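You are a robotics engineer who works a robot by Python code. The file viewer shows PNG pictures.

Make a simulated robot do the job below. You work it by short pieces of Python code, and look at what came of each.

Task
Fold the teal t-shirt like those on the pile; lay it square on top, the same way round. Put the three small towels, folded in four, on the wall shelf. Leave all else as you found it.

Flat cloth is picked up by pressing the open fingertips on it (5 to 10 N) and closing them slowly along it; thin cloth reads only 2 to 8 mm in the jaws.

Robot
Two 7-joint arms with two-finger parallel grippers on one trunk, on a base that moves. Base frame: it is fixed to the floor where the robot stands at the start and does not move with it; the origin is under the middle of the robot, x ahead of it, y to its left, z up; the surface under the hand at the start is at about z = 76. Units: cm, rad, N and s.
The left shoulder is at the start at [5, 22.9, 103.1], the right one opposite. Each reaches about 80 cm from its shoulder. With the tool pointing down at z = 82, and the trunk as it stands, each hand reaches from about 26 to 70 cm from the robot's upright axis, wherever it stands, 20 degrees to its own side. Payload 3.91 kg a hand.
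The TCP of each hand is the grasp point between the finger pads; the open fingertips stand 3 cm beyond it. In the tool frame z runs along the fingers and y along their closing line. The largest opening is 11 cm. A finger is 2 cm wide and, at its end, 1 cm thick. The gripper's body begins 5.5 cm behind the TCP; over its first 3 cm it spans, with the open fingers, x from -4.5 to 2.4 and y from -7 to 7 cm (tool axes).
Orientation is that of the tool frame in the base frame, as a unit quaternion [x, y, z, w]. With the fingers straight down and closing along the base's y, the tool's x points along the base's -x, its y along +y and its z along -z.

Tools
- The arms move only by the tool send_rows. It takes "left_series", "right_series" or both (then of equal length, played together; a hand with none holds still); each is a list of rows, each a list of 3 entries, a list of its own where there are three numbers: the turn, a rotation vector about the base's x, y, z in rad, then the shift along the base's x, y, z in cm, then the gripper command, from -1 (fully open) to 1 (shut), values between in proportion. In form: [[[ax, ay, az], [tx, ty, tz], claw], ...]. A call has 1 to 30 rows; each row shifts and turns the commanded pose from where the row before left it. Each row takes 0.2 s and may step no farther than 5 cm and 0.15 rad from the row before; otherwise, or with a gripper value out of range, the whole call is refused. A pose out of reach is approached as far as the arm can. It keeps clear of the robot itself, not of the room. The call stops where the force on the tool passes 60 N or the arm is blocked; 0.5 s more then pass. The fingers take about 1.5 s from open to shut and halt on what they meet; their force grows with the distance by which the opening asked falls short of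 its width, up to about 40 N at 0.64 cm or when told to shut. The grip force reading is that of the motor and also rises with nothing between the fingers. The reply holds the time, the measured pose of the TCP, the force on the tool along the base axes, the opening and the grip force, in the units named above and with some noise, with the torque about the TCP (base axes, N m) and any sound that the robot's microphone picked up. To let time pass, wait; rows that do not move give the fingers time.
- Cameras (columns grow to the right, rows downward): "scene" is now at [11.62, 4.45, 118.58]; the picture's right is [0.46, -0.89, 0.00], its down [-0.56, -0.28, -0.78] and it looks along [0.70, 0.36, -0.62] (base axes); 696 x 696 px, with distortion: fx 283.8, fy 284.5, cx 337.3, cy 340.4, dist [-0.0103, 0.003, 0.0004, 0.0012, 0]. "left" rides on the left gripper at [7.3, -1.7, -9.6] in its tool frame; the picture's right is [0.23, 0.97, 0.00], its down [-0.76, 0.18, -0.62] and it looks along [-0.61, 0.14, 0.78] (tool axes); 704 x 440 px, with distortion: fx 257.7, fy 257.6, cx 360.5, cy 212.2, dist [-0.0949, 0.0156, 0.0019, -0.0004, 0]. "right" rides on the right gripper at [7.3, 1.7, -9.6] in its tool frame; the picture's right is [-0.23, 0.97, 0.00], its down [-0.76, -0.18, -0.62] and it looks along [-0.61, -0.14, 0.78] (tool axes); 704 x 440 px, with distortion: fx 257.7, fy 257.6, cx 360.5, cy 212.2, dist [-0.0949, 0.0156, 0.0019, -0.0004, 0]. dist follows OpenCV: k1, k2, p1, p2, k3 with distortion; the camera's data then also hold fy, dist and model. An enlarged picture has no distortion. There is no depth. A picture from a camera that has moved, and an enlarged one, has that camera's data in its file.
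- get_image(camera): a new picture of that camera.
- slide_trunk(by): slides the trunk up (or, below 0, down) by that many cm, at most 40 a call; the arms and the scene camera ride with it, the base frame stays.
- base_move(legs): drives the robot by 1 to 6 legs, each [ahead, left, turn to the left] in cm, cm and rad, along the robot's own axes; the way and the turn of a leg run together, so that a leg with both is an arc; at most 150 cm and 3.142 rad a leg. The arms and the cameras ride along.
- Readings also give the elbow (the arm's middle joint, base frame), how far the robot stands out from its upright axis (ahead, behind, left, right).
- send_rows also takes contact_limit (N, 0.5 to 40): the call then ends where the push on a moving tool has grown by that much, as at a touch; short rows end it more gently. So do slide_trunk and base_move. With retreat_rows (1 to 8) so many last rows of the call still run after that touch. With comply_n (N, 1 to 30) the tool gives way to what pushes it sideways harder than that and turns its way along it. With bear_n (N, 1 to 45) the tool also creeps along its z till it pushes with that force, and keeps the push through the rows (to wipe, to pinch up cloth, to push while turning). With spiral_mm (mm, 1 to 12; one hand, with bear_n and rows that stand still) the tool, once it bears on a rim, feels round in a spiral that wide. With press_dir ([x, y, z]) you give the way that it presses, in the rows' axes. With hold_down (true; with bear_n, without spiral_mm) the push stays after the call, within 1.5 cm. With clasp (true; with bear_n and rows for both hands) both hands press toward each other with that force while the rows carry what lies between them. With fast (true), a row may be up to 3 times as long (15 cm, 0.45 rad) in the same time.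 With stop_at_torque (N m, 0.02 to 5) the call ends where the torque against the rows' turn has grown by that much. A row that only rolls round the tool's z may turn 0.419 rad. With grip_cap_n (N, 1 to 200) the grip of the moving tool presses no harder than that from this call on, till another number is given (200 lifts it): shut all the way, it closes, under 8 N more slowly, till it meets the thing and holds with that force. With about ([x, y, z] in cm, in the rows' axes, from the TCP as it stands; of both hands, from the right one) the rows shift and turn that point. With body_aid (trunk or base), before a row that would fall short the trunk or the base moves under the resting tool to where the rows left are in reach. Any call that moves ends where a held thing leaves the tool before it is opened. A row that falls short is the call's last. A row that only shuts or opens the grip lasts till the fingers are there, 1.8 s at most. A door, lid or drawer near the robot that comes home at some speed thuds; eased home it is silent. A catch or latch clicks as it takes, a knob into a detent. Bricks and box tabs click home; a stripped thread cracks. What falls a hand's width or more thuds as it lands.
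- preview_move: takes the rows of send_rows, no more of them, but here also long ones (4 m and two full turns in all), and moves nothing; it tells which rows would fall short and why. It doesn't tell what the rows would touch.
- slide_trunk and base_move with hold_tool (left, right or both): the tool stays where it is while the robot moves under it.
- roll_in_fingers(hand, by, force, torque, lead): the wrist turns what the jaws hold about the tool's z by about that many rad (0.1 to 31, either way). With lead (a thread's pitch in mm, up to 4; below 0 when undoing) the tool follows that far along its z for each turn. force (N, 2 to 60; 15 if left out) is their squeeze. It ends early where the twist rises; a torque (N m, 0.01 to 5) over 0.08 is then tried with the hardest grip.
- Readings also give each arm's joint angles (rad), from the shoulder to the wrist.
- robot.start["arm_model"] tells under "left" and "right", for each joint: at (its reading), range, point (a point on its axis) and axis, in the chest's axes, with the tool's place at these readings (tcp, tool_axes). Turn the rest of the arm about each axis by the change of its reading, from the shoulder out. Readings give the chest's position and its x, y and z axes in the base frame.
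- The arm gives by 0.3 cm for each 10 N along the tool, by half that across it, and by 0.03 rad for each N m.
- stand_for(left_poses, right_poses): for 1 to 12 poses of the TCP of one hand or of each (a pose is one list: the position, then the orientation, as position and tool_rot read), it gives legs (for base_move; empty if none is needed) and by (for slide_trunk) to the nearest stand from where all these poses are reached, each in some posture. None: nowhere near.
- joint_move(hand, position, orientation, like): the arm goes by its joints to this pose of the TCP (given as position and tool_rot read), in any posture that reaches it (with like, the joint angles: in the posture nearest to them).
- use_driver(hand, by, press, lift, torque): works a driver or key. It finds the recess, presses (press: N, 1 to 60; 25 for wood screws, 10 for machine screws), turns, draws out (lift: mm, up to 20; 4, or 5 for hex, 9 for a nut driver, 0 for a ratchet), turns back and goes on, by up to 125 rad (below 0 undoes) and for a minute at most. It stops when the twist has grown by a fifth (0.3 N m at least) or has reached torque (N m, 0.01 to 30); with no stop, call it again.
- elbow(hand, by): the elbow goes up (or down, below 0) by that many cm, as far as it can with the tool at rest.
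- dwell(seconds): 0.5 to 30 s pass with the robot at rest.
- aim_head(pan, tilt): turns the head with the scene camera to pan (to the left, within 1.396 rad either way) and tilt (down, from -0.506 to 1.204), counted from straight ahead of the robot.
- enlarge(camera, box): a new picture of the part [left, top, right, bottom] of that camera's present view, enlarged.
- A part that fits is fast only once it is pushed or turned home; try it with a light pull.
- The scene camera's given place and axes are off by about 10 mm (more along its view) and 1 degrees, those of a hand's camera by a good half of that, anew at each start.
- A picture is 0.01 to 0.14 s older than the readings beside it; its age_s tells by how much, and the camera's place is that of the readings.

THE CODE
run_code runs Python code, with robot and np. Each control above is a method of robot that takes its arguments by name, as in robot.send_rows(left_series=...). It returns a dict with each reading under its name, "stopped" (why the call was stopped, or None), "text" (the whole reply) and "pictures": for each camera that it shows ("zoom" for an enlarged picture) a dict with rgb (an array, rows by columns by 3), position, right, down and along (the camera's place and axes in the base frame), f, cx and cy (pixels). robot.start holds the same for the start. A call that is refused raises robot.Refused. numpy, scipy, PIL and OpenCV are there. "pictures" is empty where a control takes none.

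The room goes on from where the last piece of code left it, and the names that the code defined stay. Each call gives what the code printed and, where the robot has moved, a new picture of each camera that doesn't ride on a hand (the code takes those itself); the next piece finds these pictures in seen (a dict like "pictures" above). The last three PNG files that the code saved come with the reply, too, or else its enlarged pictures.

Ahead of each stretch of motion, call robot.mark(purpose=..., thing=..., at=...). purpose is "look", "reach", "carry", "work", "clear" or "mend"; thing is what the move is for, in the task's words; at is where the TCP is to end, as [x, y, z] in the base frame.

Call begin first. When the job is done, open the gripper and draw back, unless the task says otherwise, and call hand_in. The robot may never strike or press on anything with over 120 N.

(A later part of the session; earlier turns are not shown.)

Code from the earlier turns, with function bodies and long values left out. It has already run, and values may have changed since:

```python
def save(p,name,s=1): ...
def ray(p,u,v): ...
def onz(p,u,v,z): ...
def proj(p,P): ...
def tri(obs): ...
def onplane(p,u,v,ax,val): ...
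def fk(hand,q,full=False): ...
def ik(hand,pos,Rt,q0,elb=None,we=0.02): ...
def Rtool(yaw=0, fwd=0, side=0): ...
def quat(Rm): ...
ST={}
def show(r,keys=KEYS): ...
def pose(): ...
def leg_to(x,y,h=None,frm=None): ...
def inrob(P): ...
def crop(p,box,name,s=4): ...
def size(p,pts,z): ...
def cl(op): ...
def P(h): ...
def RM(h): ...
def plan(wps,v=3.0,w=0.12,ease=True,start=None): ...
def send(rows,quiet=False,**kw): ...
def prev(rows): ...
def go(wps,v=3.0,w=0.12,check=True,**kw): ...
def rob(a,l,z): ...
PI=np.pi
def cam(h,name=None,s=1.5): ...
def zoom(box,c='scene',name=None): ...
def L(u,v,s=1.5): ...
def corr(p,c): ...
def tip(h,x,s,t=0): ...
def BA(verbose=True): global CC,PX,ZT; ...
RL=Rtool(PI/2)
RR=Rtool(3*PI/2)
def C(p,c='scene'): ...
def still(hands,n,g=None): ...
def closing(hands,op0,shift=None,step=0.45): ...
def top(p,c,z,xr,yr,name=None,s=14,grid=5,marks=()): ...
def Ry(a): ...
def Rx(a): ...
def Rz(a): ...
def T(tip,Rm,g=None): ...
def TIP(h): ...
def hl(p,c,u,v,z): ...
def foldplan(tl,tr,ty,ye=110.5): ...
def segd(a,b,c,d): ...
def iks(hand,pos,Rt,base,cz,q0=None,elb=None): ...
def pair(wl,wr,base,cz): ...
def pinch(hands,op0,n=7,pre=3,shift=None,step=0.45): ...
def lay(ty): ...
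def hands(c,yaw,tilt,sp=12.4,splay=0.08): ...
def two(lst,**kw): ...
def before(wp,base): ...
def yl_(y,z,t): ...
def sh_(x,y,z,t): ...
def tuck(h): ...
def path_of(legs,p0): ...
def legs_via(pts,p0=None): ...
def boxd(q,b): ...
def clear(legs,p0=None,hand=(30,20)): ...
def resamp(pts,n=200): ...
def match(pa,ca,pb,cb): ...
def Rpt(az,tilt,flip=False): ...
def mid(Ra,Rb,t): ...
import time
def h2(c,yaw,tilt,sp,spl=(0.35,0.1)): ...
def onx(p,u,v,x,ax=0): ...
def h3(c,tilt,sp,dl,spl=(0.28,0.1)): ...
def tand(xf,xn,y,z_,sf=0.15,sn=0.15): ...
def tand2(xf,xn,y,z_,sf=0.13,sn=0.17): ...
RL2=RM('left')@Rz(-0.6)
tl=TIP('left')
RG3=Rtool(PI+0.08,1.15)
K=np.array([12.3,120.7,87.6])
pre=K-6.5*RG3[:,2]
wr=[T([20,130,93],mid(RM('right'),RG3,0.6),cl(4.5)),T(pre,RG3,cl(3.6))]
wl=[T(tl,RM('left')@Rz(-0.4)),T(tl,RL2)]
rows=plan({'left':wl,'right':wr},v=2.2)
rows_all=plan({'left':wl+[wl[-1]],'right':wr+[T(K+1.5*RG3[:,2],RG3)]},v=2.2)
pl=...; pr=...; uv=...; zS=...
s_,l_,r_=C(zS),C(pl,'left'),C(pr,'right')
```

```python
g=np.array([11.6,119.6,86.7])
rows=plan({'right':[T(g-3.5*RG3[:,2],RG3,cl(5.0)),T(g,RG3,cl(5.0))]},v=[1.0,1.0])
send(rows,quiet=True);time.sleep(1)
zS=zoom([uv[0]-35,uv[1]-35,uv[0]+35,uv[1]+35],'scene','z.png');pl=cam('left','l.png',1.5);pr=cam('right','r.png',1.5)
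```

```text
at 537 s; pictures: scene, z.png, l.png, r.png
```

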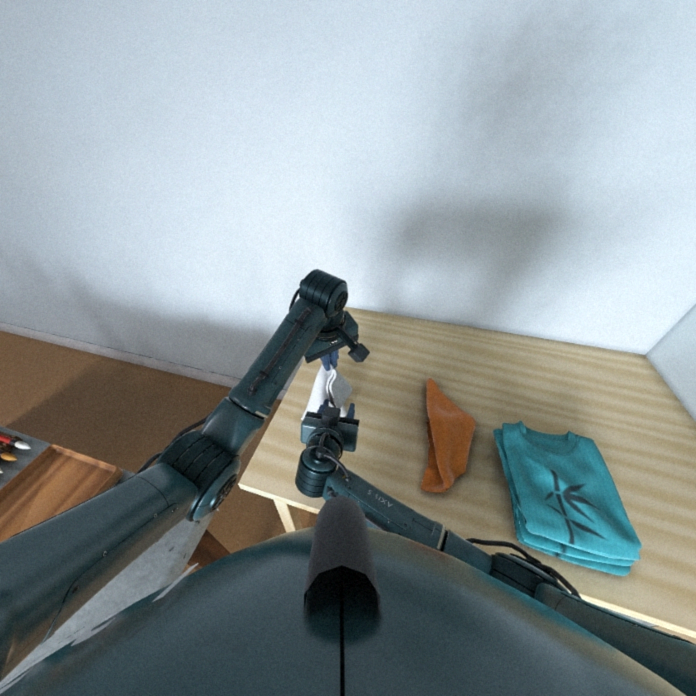

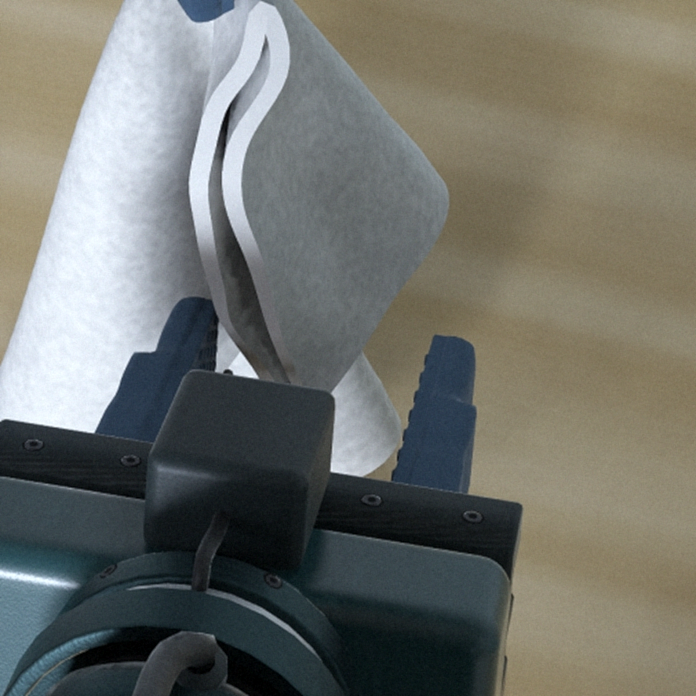

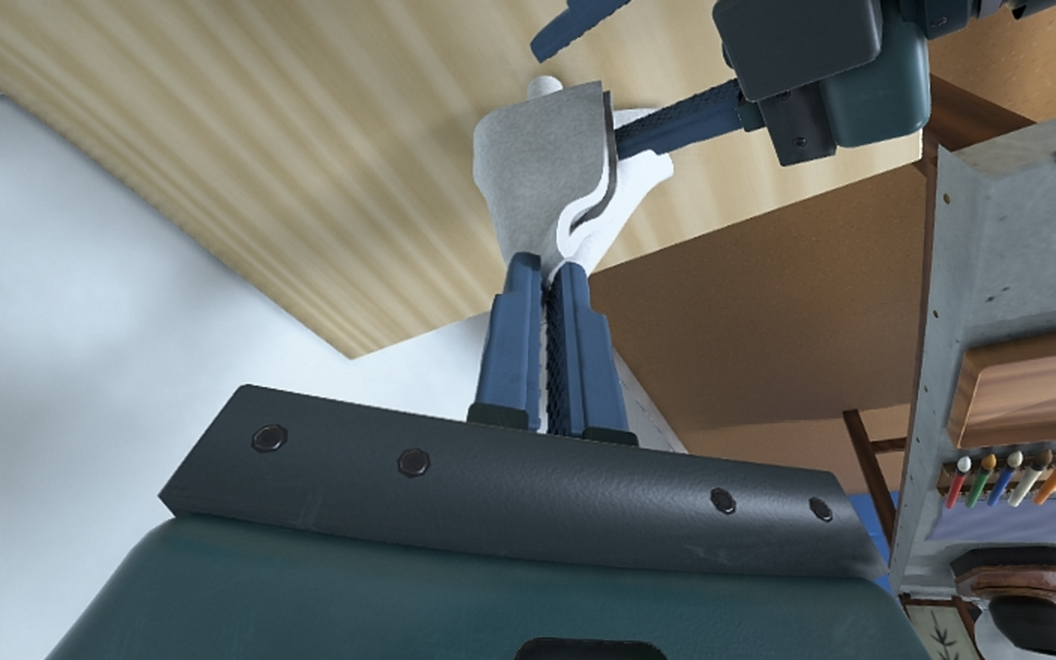

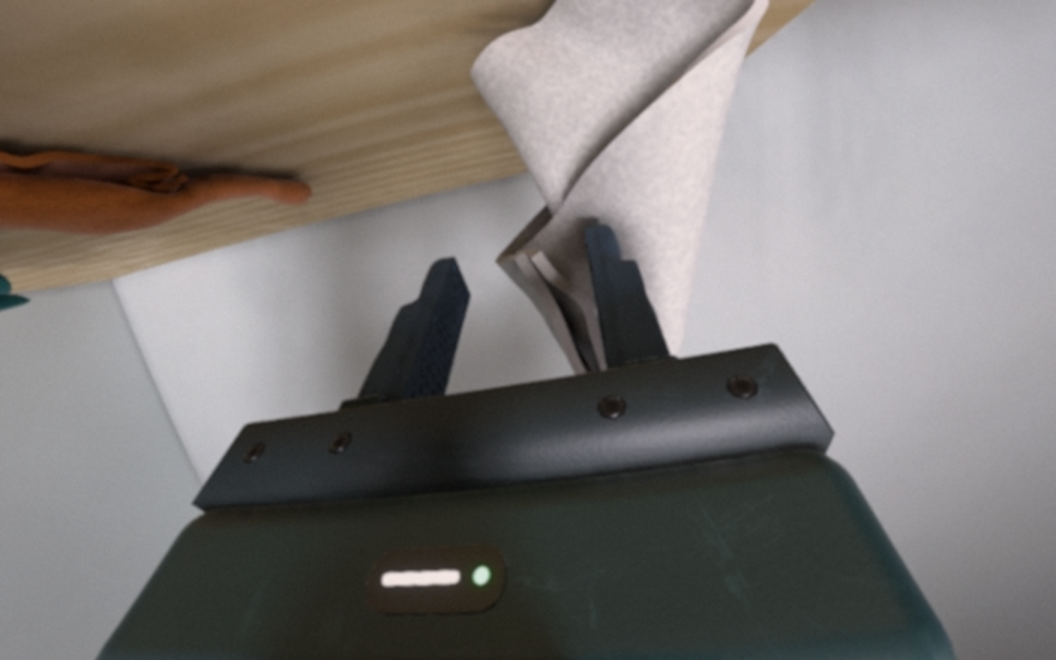

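```python
send(closing(['right'],5.0,shift={'right':[-0.2,-0.2,0]},step=0.6))
zS=zoom([uv[0]-35,uv[1]-35,uv[0]+35,uv[1]+35],'scene','z.png');pl=cam('left','l.png',1.5);zR=zoom([290,100,430,240],'right','zr.png')
```

```text
time_s 545.4 | stopped None | left_position [11.06, 117.54, 100.41] | left_force [-1.3, -0.5, 0.0] | left_opening 0.55 | left_elbow [40.8, 109.11, 106.1] | right_position [14.19, 119.68, 88.02] | right_force [-0.8, 0.2, 0.6] | right_opening 0.43 | right_elbow [41.01, 149.52, 98.3] | {'left_mean force': [-1.2, -0.45, 0.06], 'right_mean force': [-0.74, 0.16, 0.58], "right joints allow a turn about the tool's z of": [0.524, -5.411], 'stops so far': 2}
at 546 s; pictures: scene, z.png, l.png, zr.png
```

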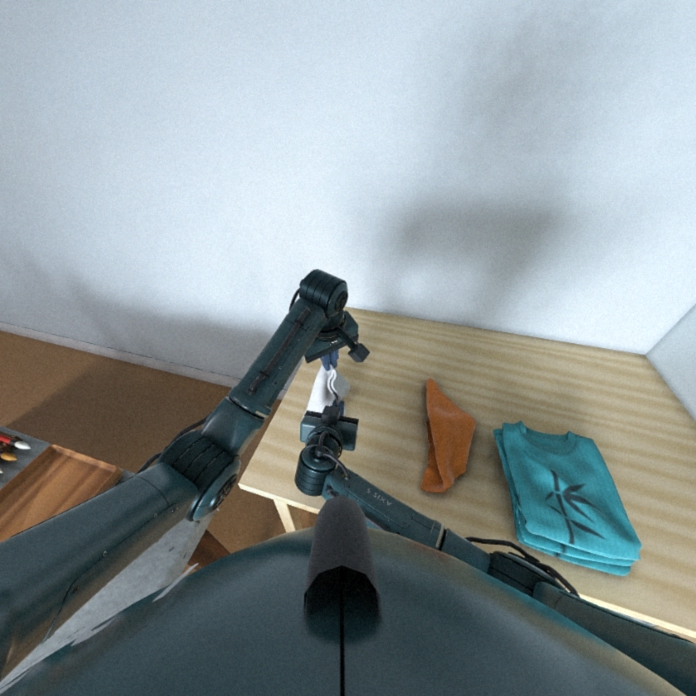

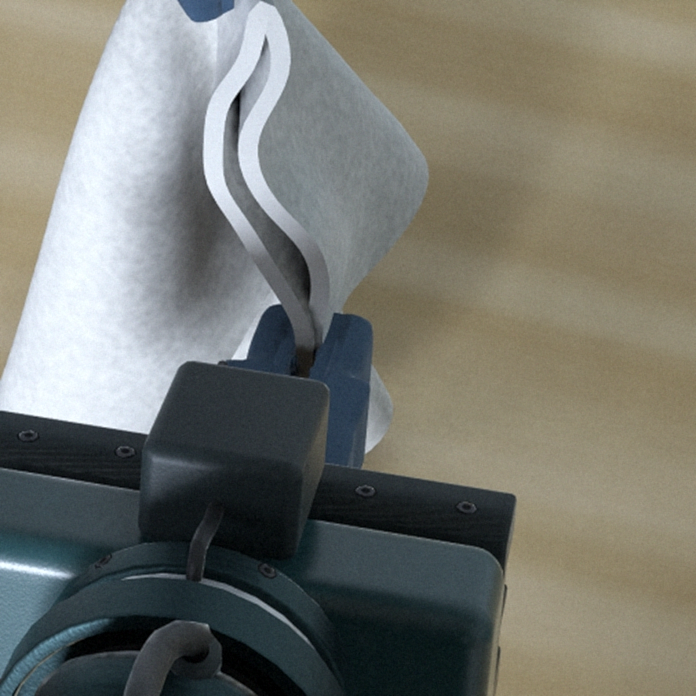

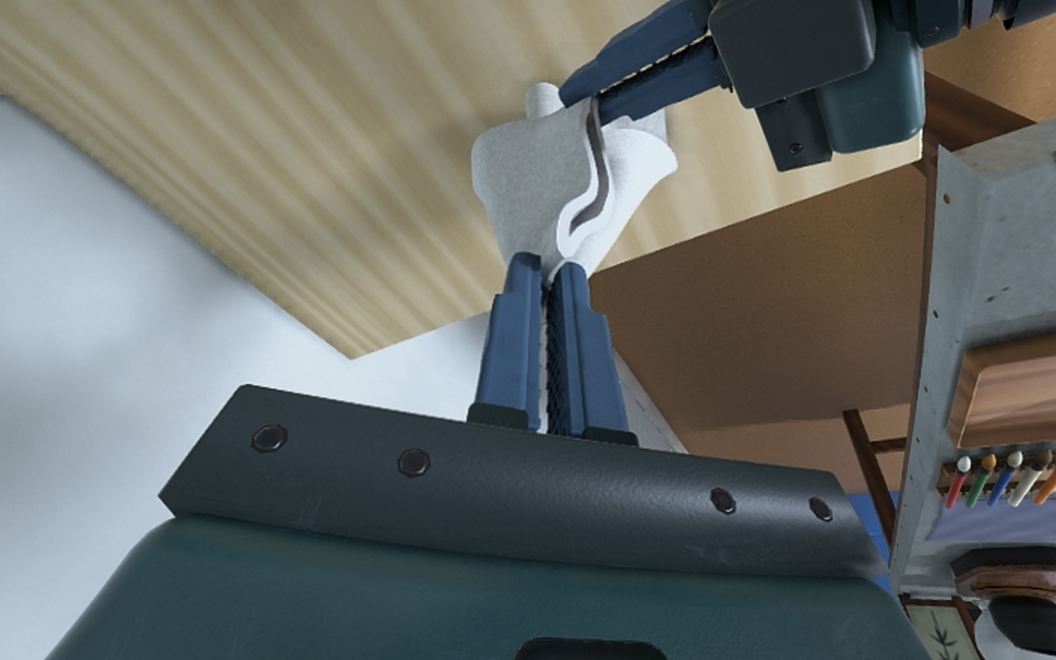

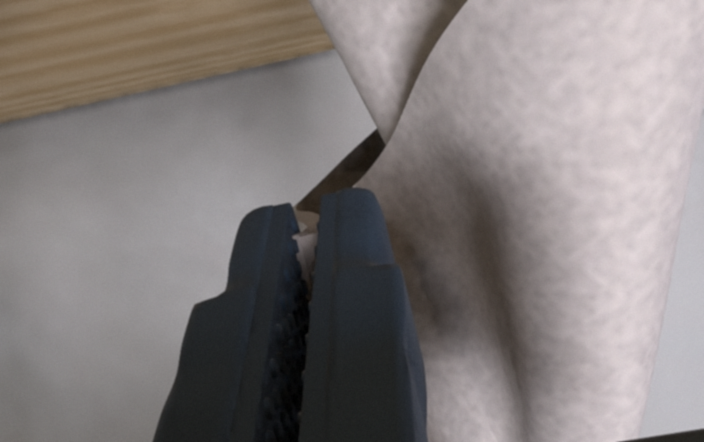

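```python
def h4(c,yaw,tilt,sp,sl,sr,inw=True):
    return [T(np.array(c,float)+Rz(yaw)@[0,-sp/2,0],Rz(yaw)@Ry(tilt)@Rx(sl)@(RR if inw else RL)),T(np.array(c,float)+Rz(yaw)@[0,sp/2,0],Rz(yaw)@Ry(tilt)@Rx(-sr)@RR)]
for sl in(0.6,0.9):
  for y,z_,t in[(194,113,0.9),(206,102,0.85),(195,92.5,0.7)]:
    e=h4([101,y,z_],-PI/2,t,10,sl,0.2);print(sl,y,pair(e[0],e[1],(101,147,PI/2),127.2))
```

```text
0.6 194 L err 0.0 m 0.05 j2 el [ 88.86 162.72 100.1 ] | R err 0.0 m 0.21 j4 el [138.19 176.75 115.01] wr_r [30.12 -9.37 -0.79]| d 12.3
0.6 206 L err 0.0 m 0.17 j2 el [ 85.1  165.68 100.2 ] | R err 0.0 m 0.74 j4 el [137.34 176.71 114.01] wr_r [ 42.81  -9.37 -10.96]| d 12.3
0.6 195 L err 0.0 m 0.14 j2 el [ 86.   154.75  97.28] | R err 0.0 m 0.54 j4 el [139.36 173.34 110.74] wr_r [ 34.12  -9.37 -18.2 ]| d 12.3
0.9 194 L err 0.0 m 0.05 j2 el [ 88.48 164.06 100.52] | R err 0.0 m 0.21 j4 el [138.19 176.75 115.01] wr_r [30.12 -9.37 -0.79]| d 13.0
0.9 206 L err 0.0 m 0.19 j2 el [ 84.07 167.83 101.14] | R err 0.0 m 0.74 j4 el [137.34 176.71 114.01] wr_r [ 42.81  -9.37 -10.96]| d 13.0
0.9 195 L err 0.0 m 0.14 j2 el [ 85.75 157.44  97.59] | R err 0.0 m 0.54 j4 el [139.36 173.34 110.74] wr_r [ 34.12  -9.37 -18.2 ]| d 13.0
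at 546 s; pictures: none, as the robot has not moved
```

```python
yw=pose()[2]+PI;print(yw)
RR1=Rz(yw)@Ry(0.75)@Rx(-0.15)@RR
RL1=Rz(yw)@Ry(0.35)@Rx(0.75)@Rtool(PI+0.3)
print(np.round(inrob(TIP('left')),1),np.round(inrob(TIP('right')),1))
wl=[T(rob(53,4,103),mid(RM('left'),RL1,0.55)),T(rob(52,5.3,105),RL1)]
wr=[T(rob(52.5,-2.5,95),mid(RM('right'),RR1,0.5)),T(rob(52,-4.5,105.5),RR1)]
for a_,b_ in zip(wl,wr): print(pair(a_,b_,pose(),127.2))
rows=plan({'left':wl,'right':wr},v=1.8);print(prev(rows))
```

```text
0.2725926535897929
[54.2  1.7 97.5] [52.7  0.  86.8]
L err 0.0 m 0.15 j6 el [ 43.92 105.99 103.51] | R err 0.0 m 0.67 j4 el [ 31.58 158.24 103.46] wr_r [ 33.83  -4.1  -20.67]| d 12.0
L err 0.0 m 0.22 j6 el [ 46.33 105.79 101.74] | R err 0.0 m 0.48 j6 el [ 24.33 159.91 112.68] wr_r [37.18 -7.79 -5.78]| d 12.4
preview 16 rows: every row is in reach
True
at 546 s; pictures: scene
```

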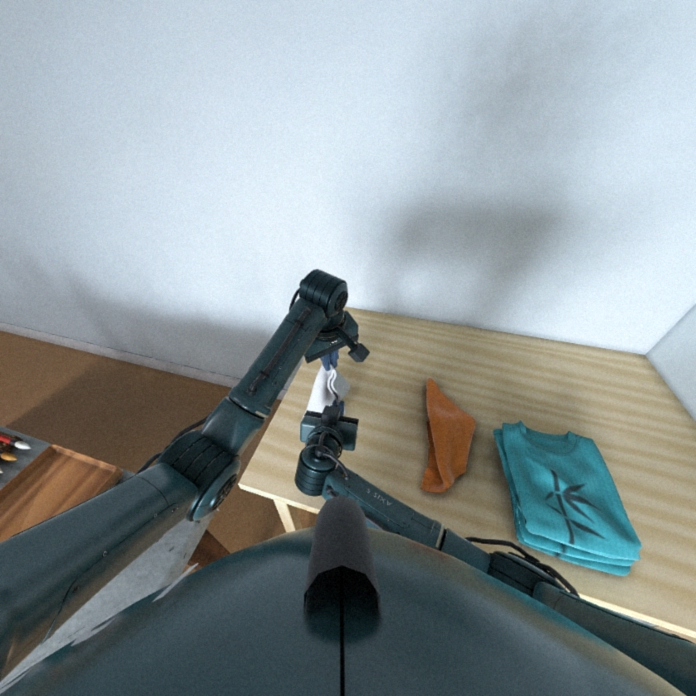

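```python
send(rows);time.sleep(2.5)
pS=cam('scene');uv=proj(C(pS),rob(52,0,95)[None])[0]
zS=zoom([uv[0]-60,uv[1]-60,uv[0]+60,uv[1]+60],'scene','z.png');pl=cam('left','l.png',1.5);pr=cam('right','r.png',1.5)
```

```text
time_s 549.3 | stopped None | left_position [14.9, 112.73, 107.1] | left_force [-0.9, 0.1, 0.3] | left_opening 0.55 | left_elbow [46.5, 105.22, 101.7] | right_position [12.71, 125.01, 107.63] | right_force [-0.6, -0.4, 0.1] | right_opening 0.41 | right_elbow [24.5, 159.98, 112.49] | {"left joints allow a turn about the tool's z of": [3.84, -1.92], "right joints allow a turn about the tool's z of": [2.967, -3.84], 'stops so far': 2}
at 551 s; pictures: scene, z.png, l.png, r.png
```

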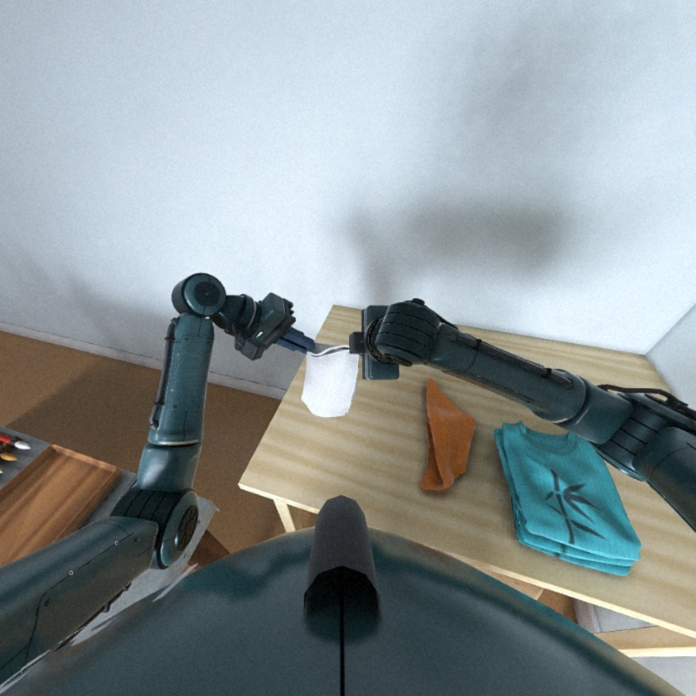

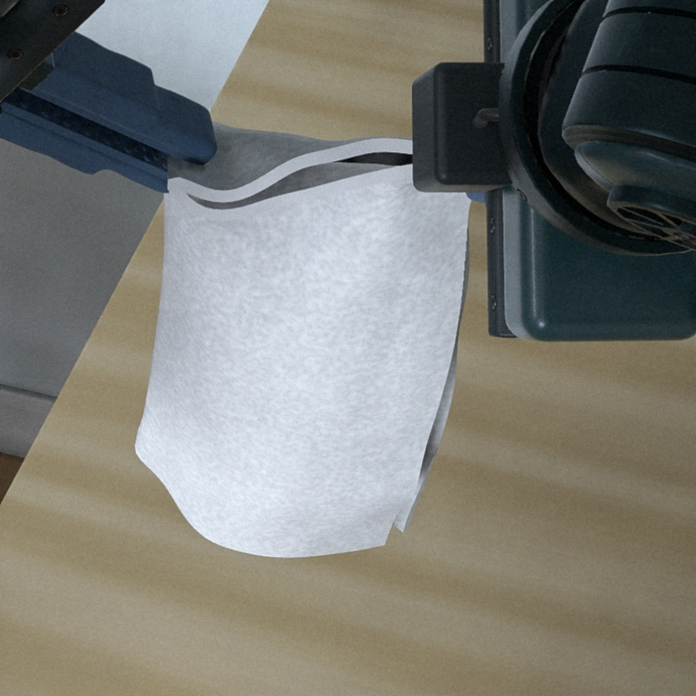

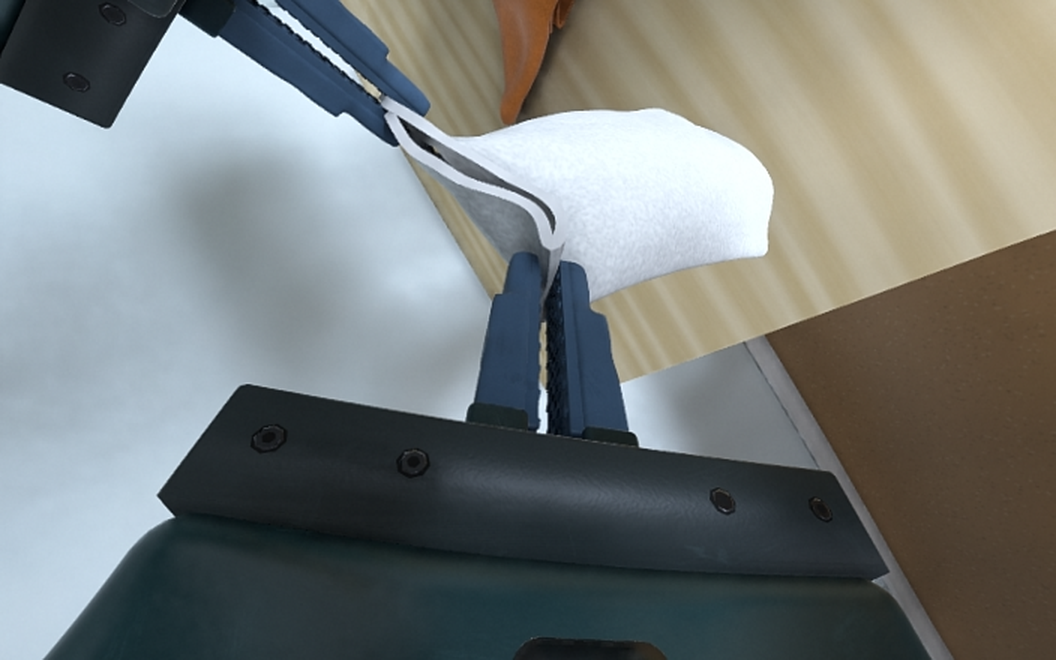

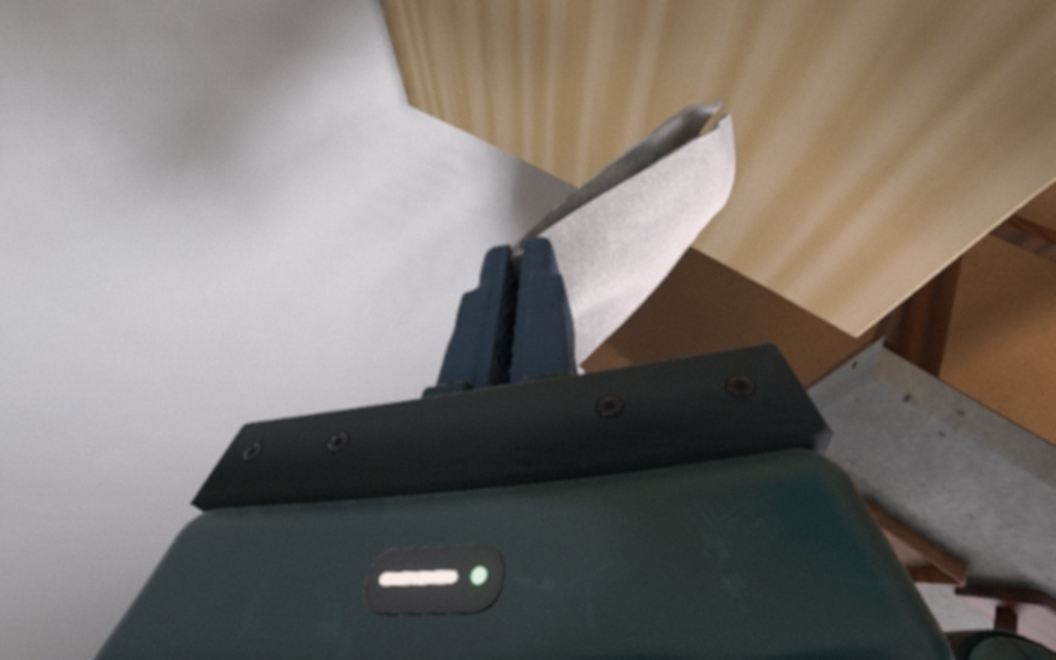

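```python
s_,l_,r_=C(zS),C(pl,'left'),C(pr,'right')
for n,o in dict(near=[(s_,385,545),(r_,*L(729,115)),(l_,*L(655,109))],far=[(s_,403,533),(r_,*L(722,102))],tube=[(s_,137,450),(l_,*L(766,255))],midb=[(s_,205,541),(l_,*L(773,190))],ridge=[(s_,172,180),(l_,*L(555,245))]).items():
    X,e=tri(o);print(n,np.round(inrob(X),1),np.round(e,2))
print(np.round(inrob(TIP('left')),1),np.round(inrob(TIP('right')),1),ST['stands out'])
print(np.round(Rz(-pose()[2])@RM('left'),2).T)
```

```text
near [51.1 -2.3 86.1] [1.52 0.67 1.  ]
far [53.4 -2.  82.3] [0.45 0.45]
tube [55.6  9.4 84.2] [0.08 0.08]
midb [52.5  6.3 82. ] [0.08 0.08]
ridge [ 49.5   5.8 105.9] [0.17 0.17]
[ 52.    5.4 105. ] [ 52.   -4.5 105.4] [54.0, 30.0, 30.0, 42.0]
[[-0.97 -0.22 -0.14]
 [-0.06  0.7  -0.71]
 [ 0.25 -0.68 -0.69]]
at 551 s; pictures: none, as the robot has not moved
```

```python
def hs(a_,l_,z_,tilt,dl=(0,0,-1.3),sp=9.9,lean=0.75,lt=0.35,base=None):
    """strip held by its end: left from the side, right standard; a_,l_ = ahead, left of the base"""
    b=pose() if base is None else base;yw=b[2]+PI;o=np.array([b[0],b[1],0]);M=Rz(b[2])
    c=np.array([a_,l_,z_])
    return [T(o+M@(c+[0,sp/2,0]+np.array(dl)),Rz(yw)@Ry(lt)@Rx(lean)@Rtool(PI+0.3)),T(o+M@(c-[0,sp/2,0]),Rz(yw)@Ry(tilt)@Rx(-0.15)@RR)]
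b_=(101,146,PI/2)
for a_,z_,t in[(48,111.5,0.85),(60,102,0.85),(49,93,0.75)]:
    e=hs(a_,0,z_,t,base=b_);print(a_,z_,pair(e[0],e[1],b_,127.2))
e=hs(48.5,0,111.3,0.85)
robot.mark(purpose='carry',thing='white small towel to the wall shelf',at=[101,195,95])
go({'left':[e[0]],'right':[e[1]]},v=1.6)
lg=legs_via([(101,135,PI/2)]);pa=path_of(lg,pose());print(lg,pa[:,1].min(),pa[:,1].max(),max(p[1]+51*np.sin(p[2])-6*np.cos(p[2]) for p in pa))
```

```text
48 111.5 L err 0.0 m 0.07 j6 el [ 78.54 169.43 102.19] | R err 0.0 m 0.28 j4 el [136.82 175.99 114.01] wr_r [31.66 -8.24 -1.34]| d 12.5
60 102 L err 0.0 m 0.41 j2 el [ 78.19 172.61 104.88] | R err 0.0 m 0.77 j6 el [135.38 175.49 111.92] wr_r [ 43.66  -8.24 -10.84]| d 12.5
49 93 L err 0.0 m 0.43 j2 el [ 77.41 161.03  97.8 ] | R err 0.0 m 0.56 j4 el [137.72 170.66 107.52] wr_r [ 34.18  -8.24 -18.28]| d 12.5
preview 6 rows: every row is in reach
time_s 552.9 | stopped None | left_position [18.07, 114.13, 112.05] | left_force [-1.0, -0.2, 0.2] | left_opening 0.55 | left_elbow [46.3, 101.4, 102.89] | right_position [16.2, 126.37, 113.27] | right_force [-0.6, -0.4, 0.0] | right_opening 0.41 | right_elbow [23.69, 160.0, 114.02] | {"left joints allow a turn about the tool's z of": [4.014, -2.269], "right joints allow a turn about the tool's z of": [2.793, -4.014], 'stops so far': 2}
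[[-34.80837862485455, -28.372882896660087, -1.84338898038469]] 133.65 143.96788934225464 190.5061168063534
at 553 s; pictures: scene
```

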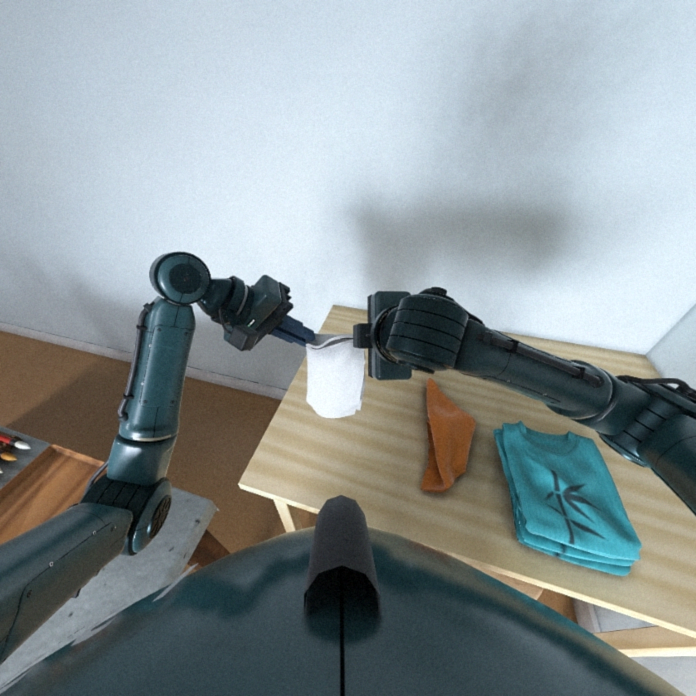

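```python
r=robot.base_move(legs=legs_via([(100,134.3,PI/2)]));show(r,['time_s','stopped','robot x, y, heading','left_position','right_position','left_opening','right_opening'])
time.sleep(3)
pS=cam('scene');zS=zoom([170,300,430,480],'scene','z.png');pl=cam('left','l.png',1.3);pr=cam('right','r.png',1.3)
```

```text
time_s 559.1 | stopped None | robot x, y, heading [99.69, 134.12, 1.568] | left_position [92.66, 181.91, 112.06] | right_position [105.03, 180.41, 113.22] | left_opening 0.36 | right_opening 0.41 | {'stops so far': 2, 'cut short': 'leg 1'}
at 561 s; pictures: scene, z.png, l.png, r.png
```

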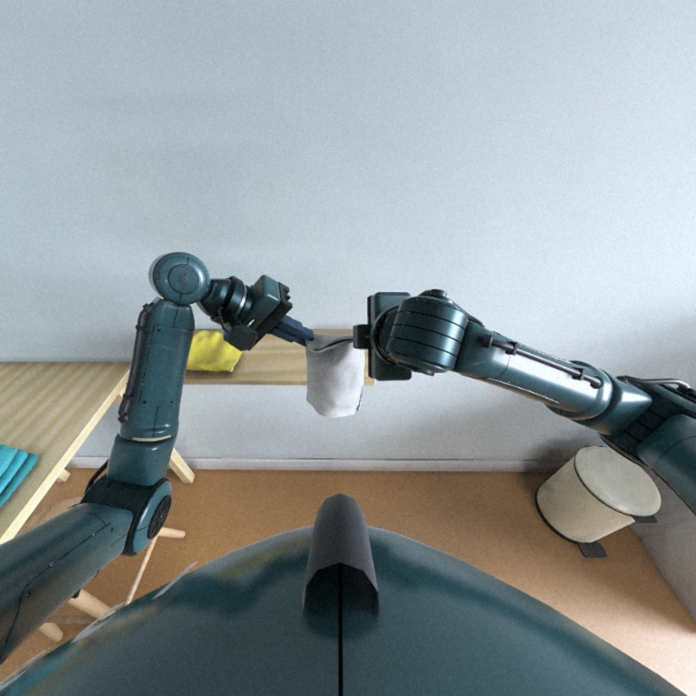

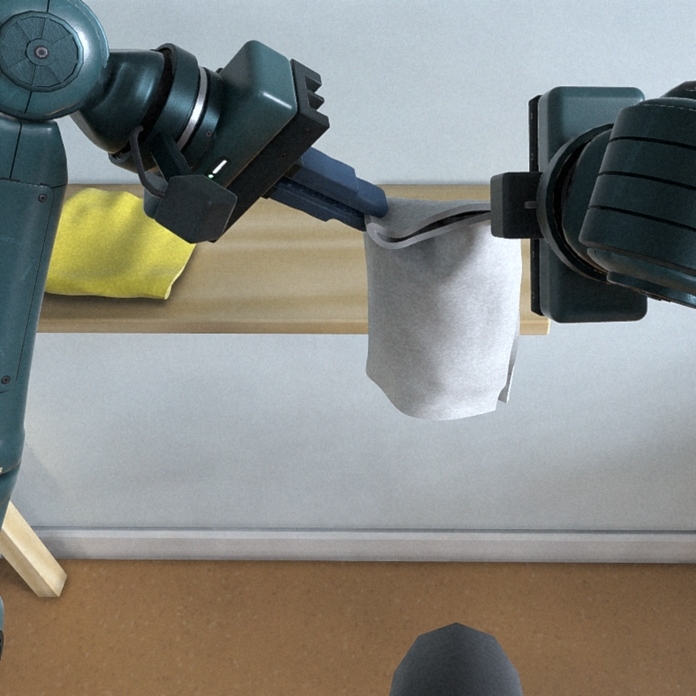

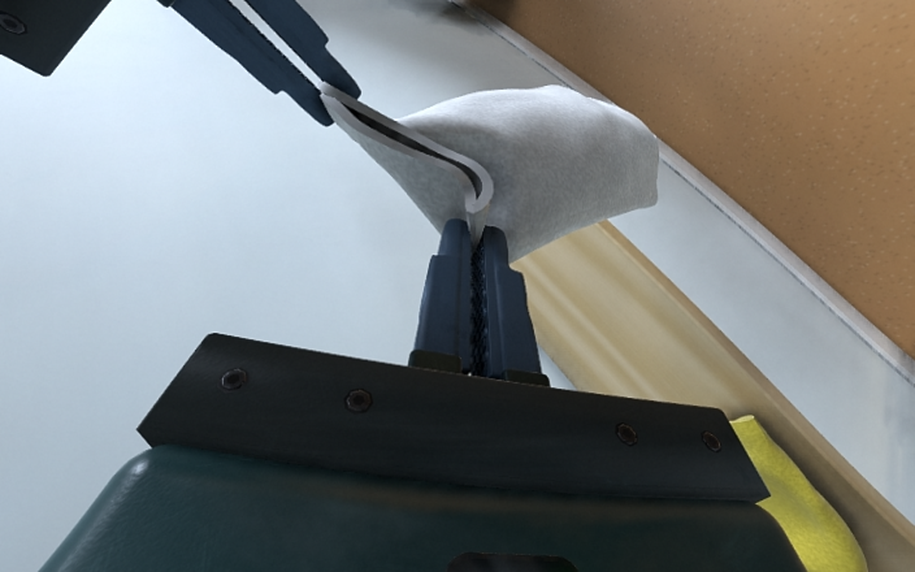

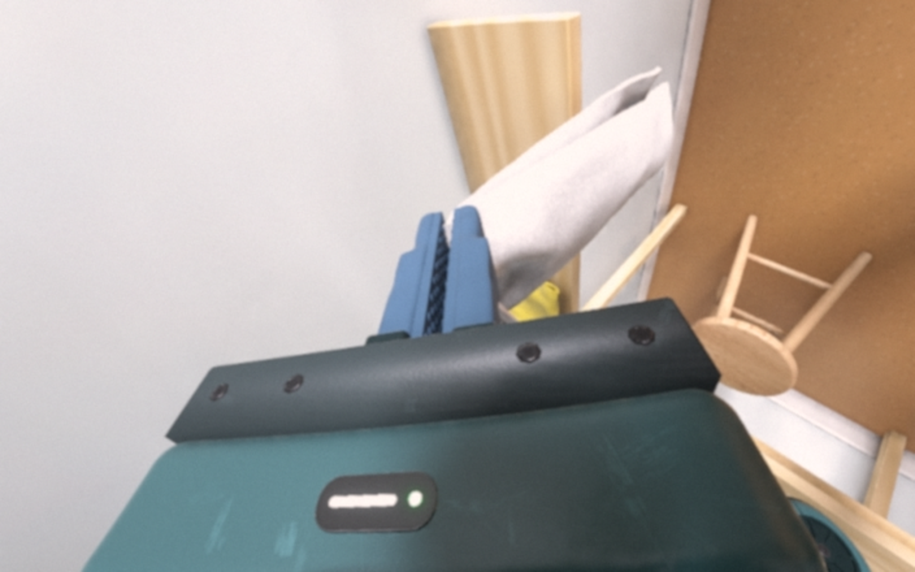

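```python
s_,l_,r_=C(zS),C(pl,'left'),C(pr,'right')
k=1/1.3
print('shelf',[np.round(onz(s_,u,v,90.05),1).tolist() for u,v in[(549,319),(200,319),(450,185)]],[np.round(onz(r_,u*k,v*k,90.05),1).tolist() for u,v in[(567,17),(428,25)]])
for n,o in dict(near=[(s_,495,411),(r_,668*k,83*k)],far=[(s_,507,403),(r_,660*k,68*k)],tube=[(s_,366,373),(l_,657*k,205*k)],midb=[(s_,410,415),(l_,657*k,142*k)],ridge=[(s_,368,228),(l_,476*k,208*k)]).items():
    X,e=tri(o);print(n,np.round(X,1),np.round(e,2))
print(TIP('left'),TIP('right'),ST['left_force'],ST['right_force'])
```

```text
shelf [[108.2, 191.3, 90.0], [76.7, 190.9, 90.0], [99.1, 210.3, 90.0]] [[107.6, 191.7, 90.0], [107.8, 210.9, 90.0]]
near [102.9 183.2  88.3] [0.46 0.46]
far [103.9 184.   88.3] [0.45 0.45]
tube [ 92.1 185.6  89.3] [0.05 0.05]
midb [ 95.9 182.3  88. ] [0.2 0.2]
ridge [ 94.3 179.9 111.2] [0.07 0.07]
[ 94.71 182.67 110.01] [104.59 182.66 111.28] [0.7, 1.1, 0.4] [-0.4, 0.5, 0.1]
at 561 s; pictures: none, as the robot has not moved
```

```python
Rl,Rr=RM('left'),RM('right')
def st(y,z_,dzl=-1.6,dyl=0,xl=95.0,xr=104.7): return T([xl,y+dyl,z_+dzl],Rl),T([xr,y,z_],Rr)
a_,b_=st(184.5,110.3)
go({'left':[a_],'right':[b_]},v=1.0,quiet=True)
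r=robot.base_move(legs=[leg_to(99.7,146.0,PI/2)]);show(r,['time_s','stopped','robot x, y, heading','left_opening','right_opening'])
print(TIP('left'),TIP('right'))
time.sleep(1.5)
pS=cam('scene');zS=zoom([270,310,410,450],'scene','z.png');pl=cam('left','l.png',1.3);pr=cam('right','r.png',1.3)
```

```text
preview 4 rows: every row is in reach
time_s 563.7 | stopped None | robot x, y, heading [99.69, 145.97, 1.567] | left_opening 0.36 | right_opening 0.41 | {'stops so far': 2}
[ 95.01 196.37 108.63] [104.71 196.32 110.27]
at 564 s; pictures: scene, z.png, l.png, r.png
```

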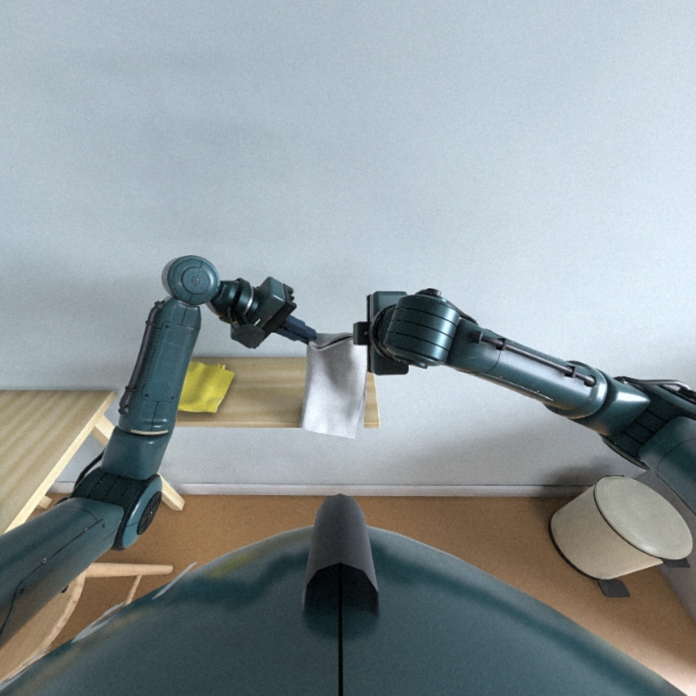

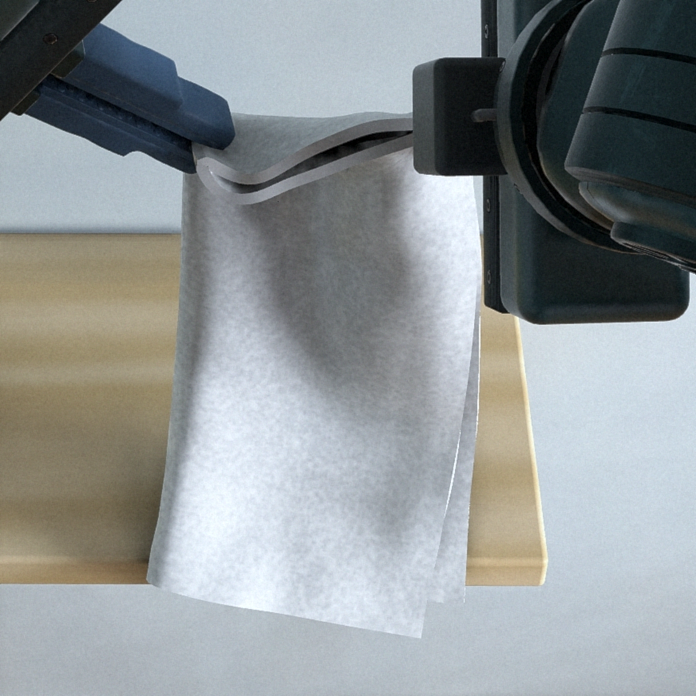

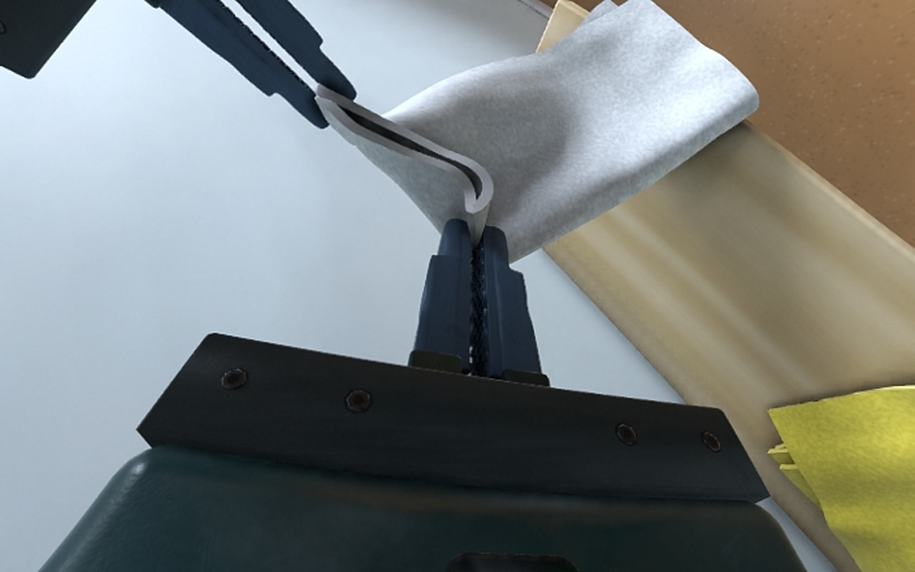

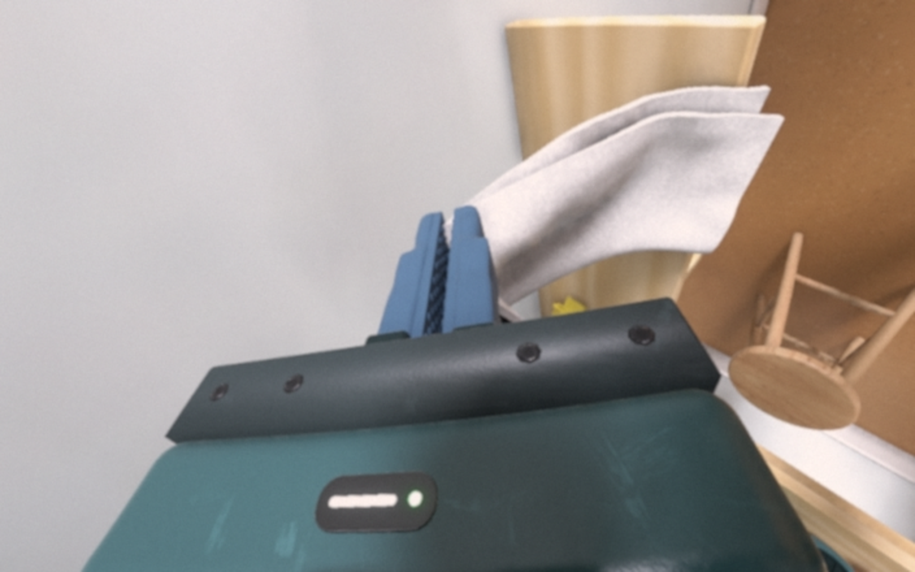

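```python
robot.mark(purpose='work',thing='white small towel, second fold on the shelf',at=[104.7,204,105])
s1=st(201.5,108.2,-2.0,xl=95.1);s2=st(205.8,103.0,-2.0,-0.3,xl=95.1)
go({'left':[s1[0],s2[0]],'right':[s1[1],s2[1]]},v=1.4)
time.sleep(1)
pS=cam('scene');zS=zoom([270,310,410,450],'scene','z.png');pl=cam('left','l.png',1.3);pr=cam('right','r.png',1.3)
```

```text
preview 10 rows: every row is in reach
time_s 566.5 | stopped None | left_position [93.08, 204.72, 103.03] | left_force [0.5, 0.9, 0.7] | left_opening 0.36 | left_elbow [73.1, 172.8, 105.3] | right_position [105.13, 203.53, 104.96] | right_force [-0.7, 0.7, 0.2] | right_opening 0.41 | right_elbow [134.1, 175.51, 112.0] | {"left joints allow a turn about the tool's z of": [3.665, -2.793], "right joints allow a turn about the tool's z of": [2.967, -3.665], 'stops so far': 2}
at 567 s; pictures: scene, z.png, l.png, r.png
```

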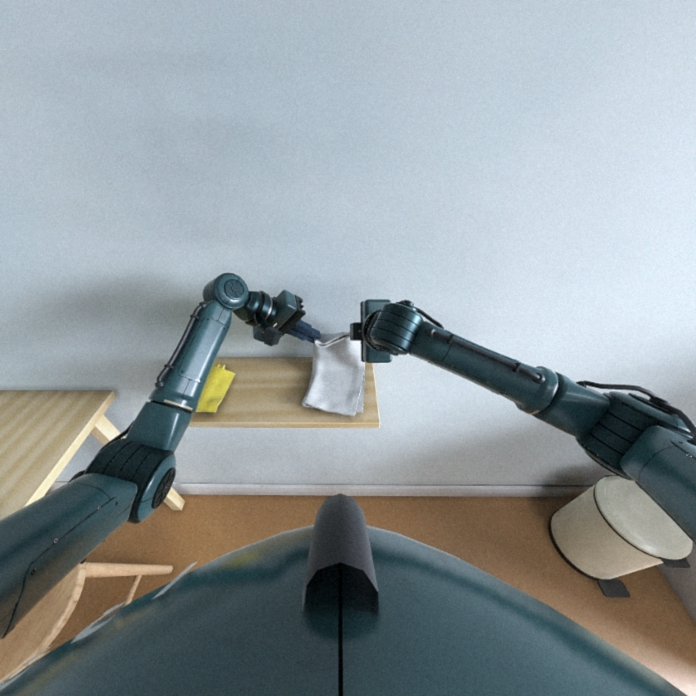

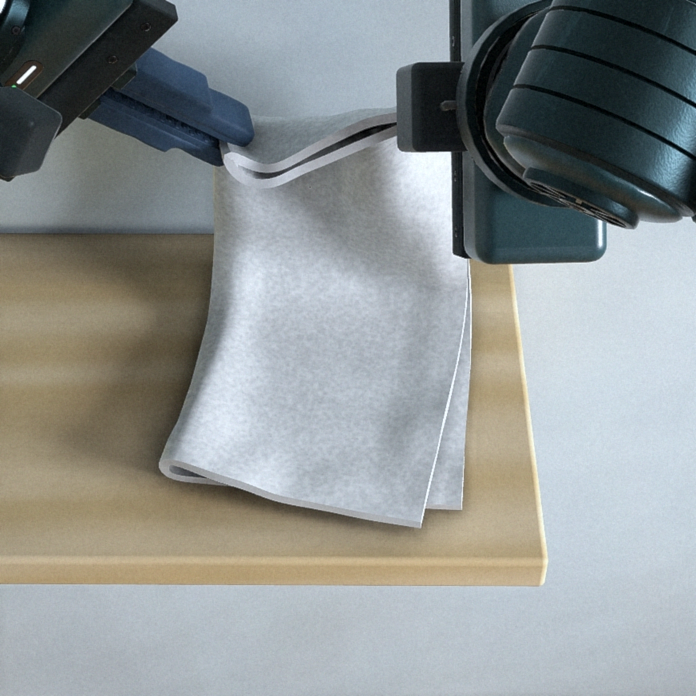

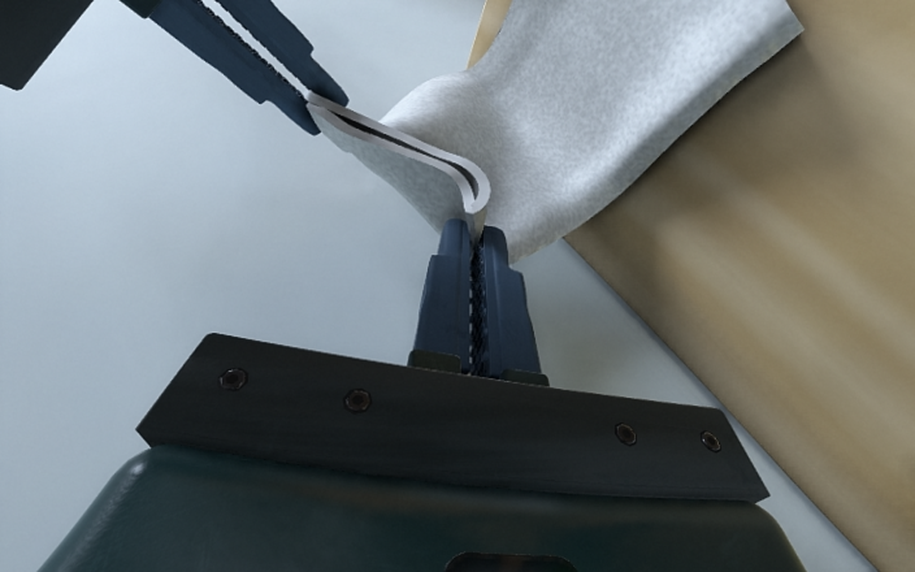

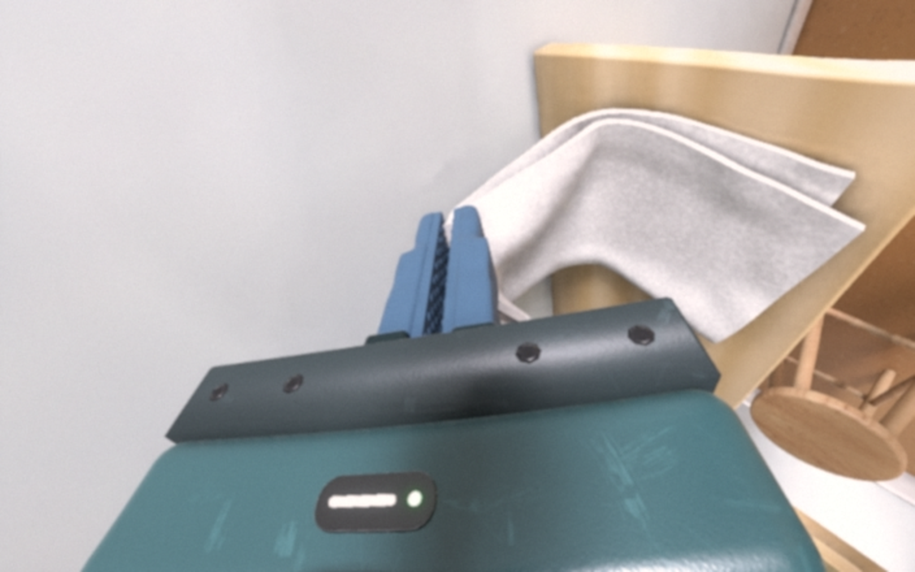

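```python
s_,l_,r_=C(zS),C(pl,'left'),C(pr,'right')
for n,o in dict(inner=[(s_,421,523),(r_,864*k,227*k)],outer=[(s_,461,508),(r_,854*k,174*k)],tube=[(s_,160,463),(l_,802*k,29*k)],ridge=[(s_,223,155),(l_,476*k,208*k)]).items():
    X,e=tri(o);print(n,np.round(X,1),np.round(e,2))
print('left side',[np.round(onz(s_,u,v,90.9),1).tolist() for u,v in[(160,465),(185,400),(205,330)]],'right side',[np.round(onz(s_,u,v,90.5),1).tolist() for u,v in[(461,508),(468,400),(471,340),(421,523),(445,420)]])
print(TIP('left'),TIP('right'))
```

```text
inner [102.7 192.6  91.1] [0.43 0.43]
outer [104.5 193.9  90.3] [0.45 0.45]
tube [ 91.9 194.8  91.7] [0.12 0.12]
ridge [ 94.5 202.3 102.6] [0.13 0.13]
left side [[91.6, 195.2, 90.9], [92.4, 198.8, 90.9], [93.0, 203.1, 90.9]] right side [[104.8, 193.4, 90.5], [105.4, 199.3, 90.5], [105.8, 202.9, 90.5], [103.0, 192.7, 90.5], [104.3, 198.1, 90.5]]
[ 95.14 205.47 100.98] [104.7  205.78 103.02]
at 567 s; pictures: none, as the robot has not moved
```

```python
RrE=Rz(-PI/2)@Ry(0.8)@Rx(-0.15)@RR
wl=[T([94.8,203.6,99.0],Rl),T([94.2,200.8,96.0],Rl),T([93.6,198.1,93.5],Rl)]
wr=[T([104.4,202.7,100.3],Rr),T([103.8,198.7,96.4],Rr),T([103.3,194.9,93.0],RrE)]
go({'left':wl,'right':wr},v=[1.4,1.6,1.3])
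time.sleep(1)
pS=cam('scene');zS=zoom([275,345,395,465],'scene','z.png');pl=cam('left','l.png',1.3);pr=cam('right','r.png',1.3)
```

```text
preview 12 rows: every row is in reach
time_s 569.3 | stopped None | left_position [91.59, 197.39, 95.67] | left_force [1.6, 0.2, 0.6] | left_opening 0.36 | left_elbow [70.8, 164.79, 99.99] | right_position [103.71, 192.81, 95.05] | right_force [-1.4, 1.7, 0.2] | right_opening 0.41 | right_elbow [135.21, 170.2, 106.32] | {"left joints allow a turn about the tool's z of": [3.665, -2.094], "right joints allow a turn about the tool's z of": [2.443, -4.014], 'stops so far': 2}
at 569 s; pictures: scene, z.png, l.png, r.png
```

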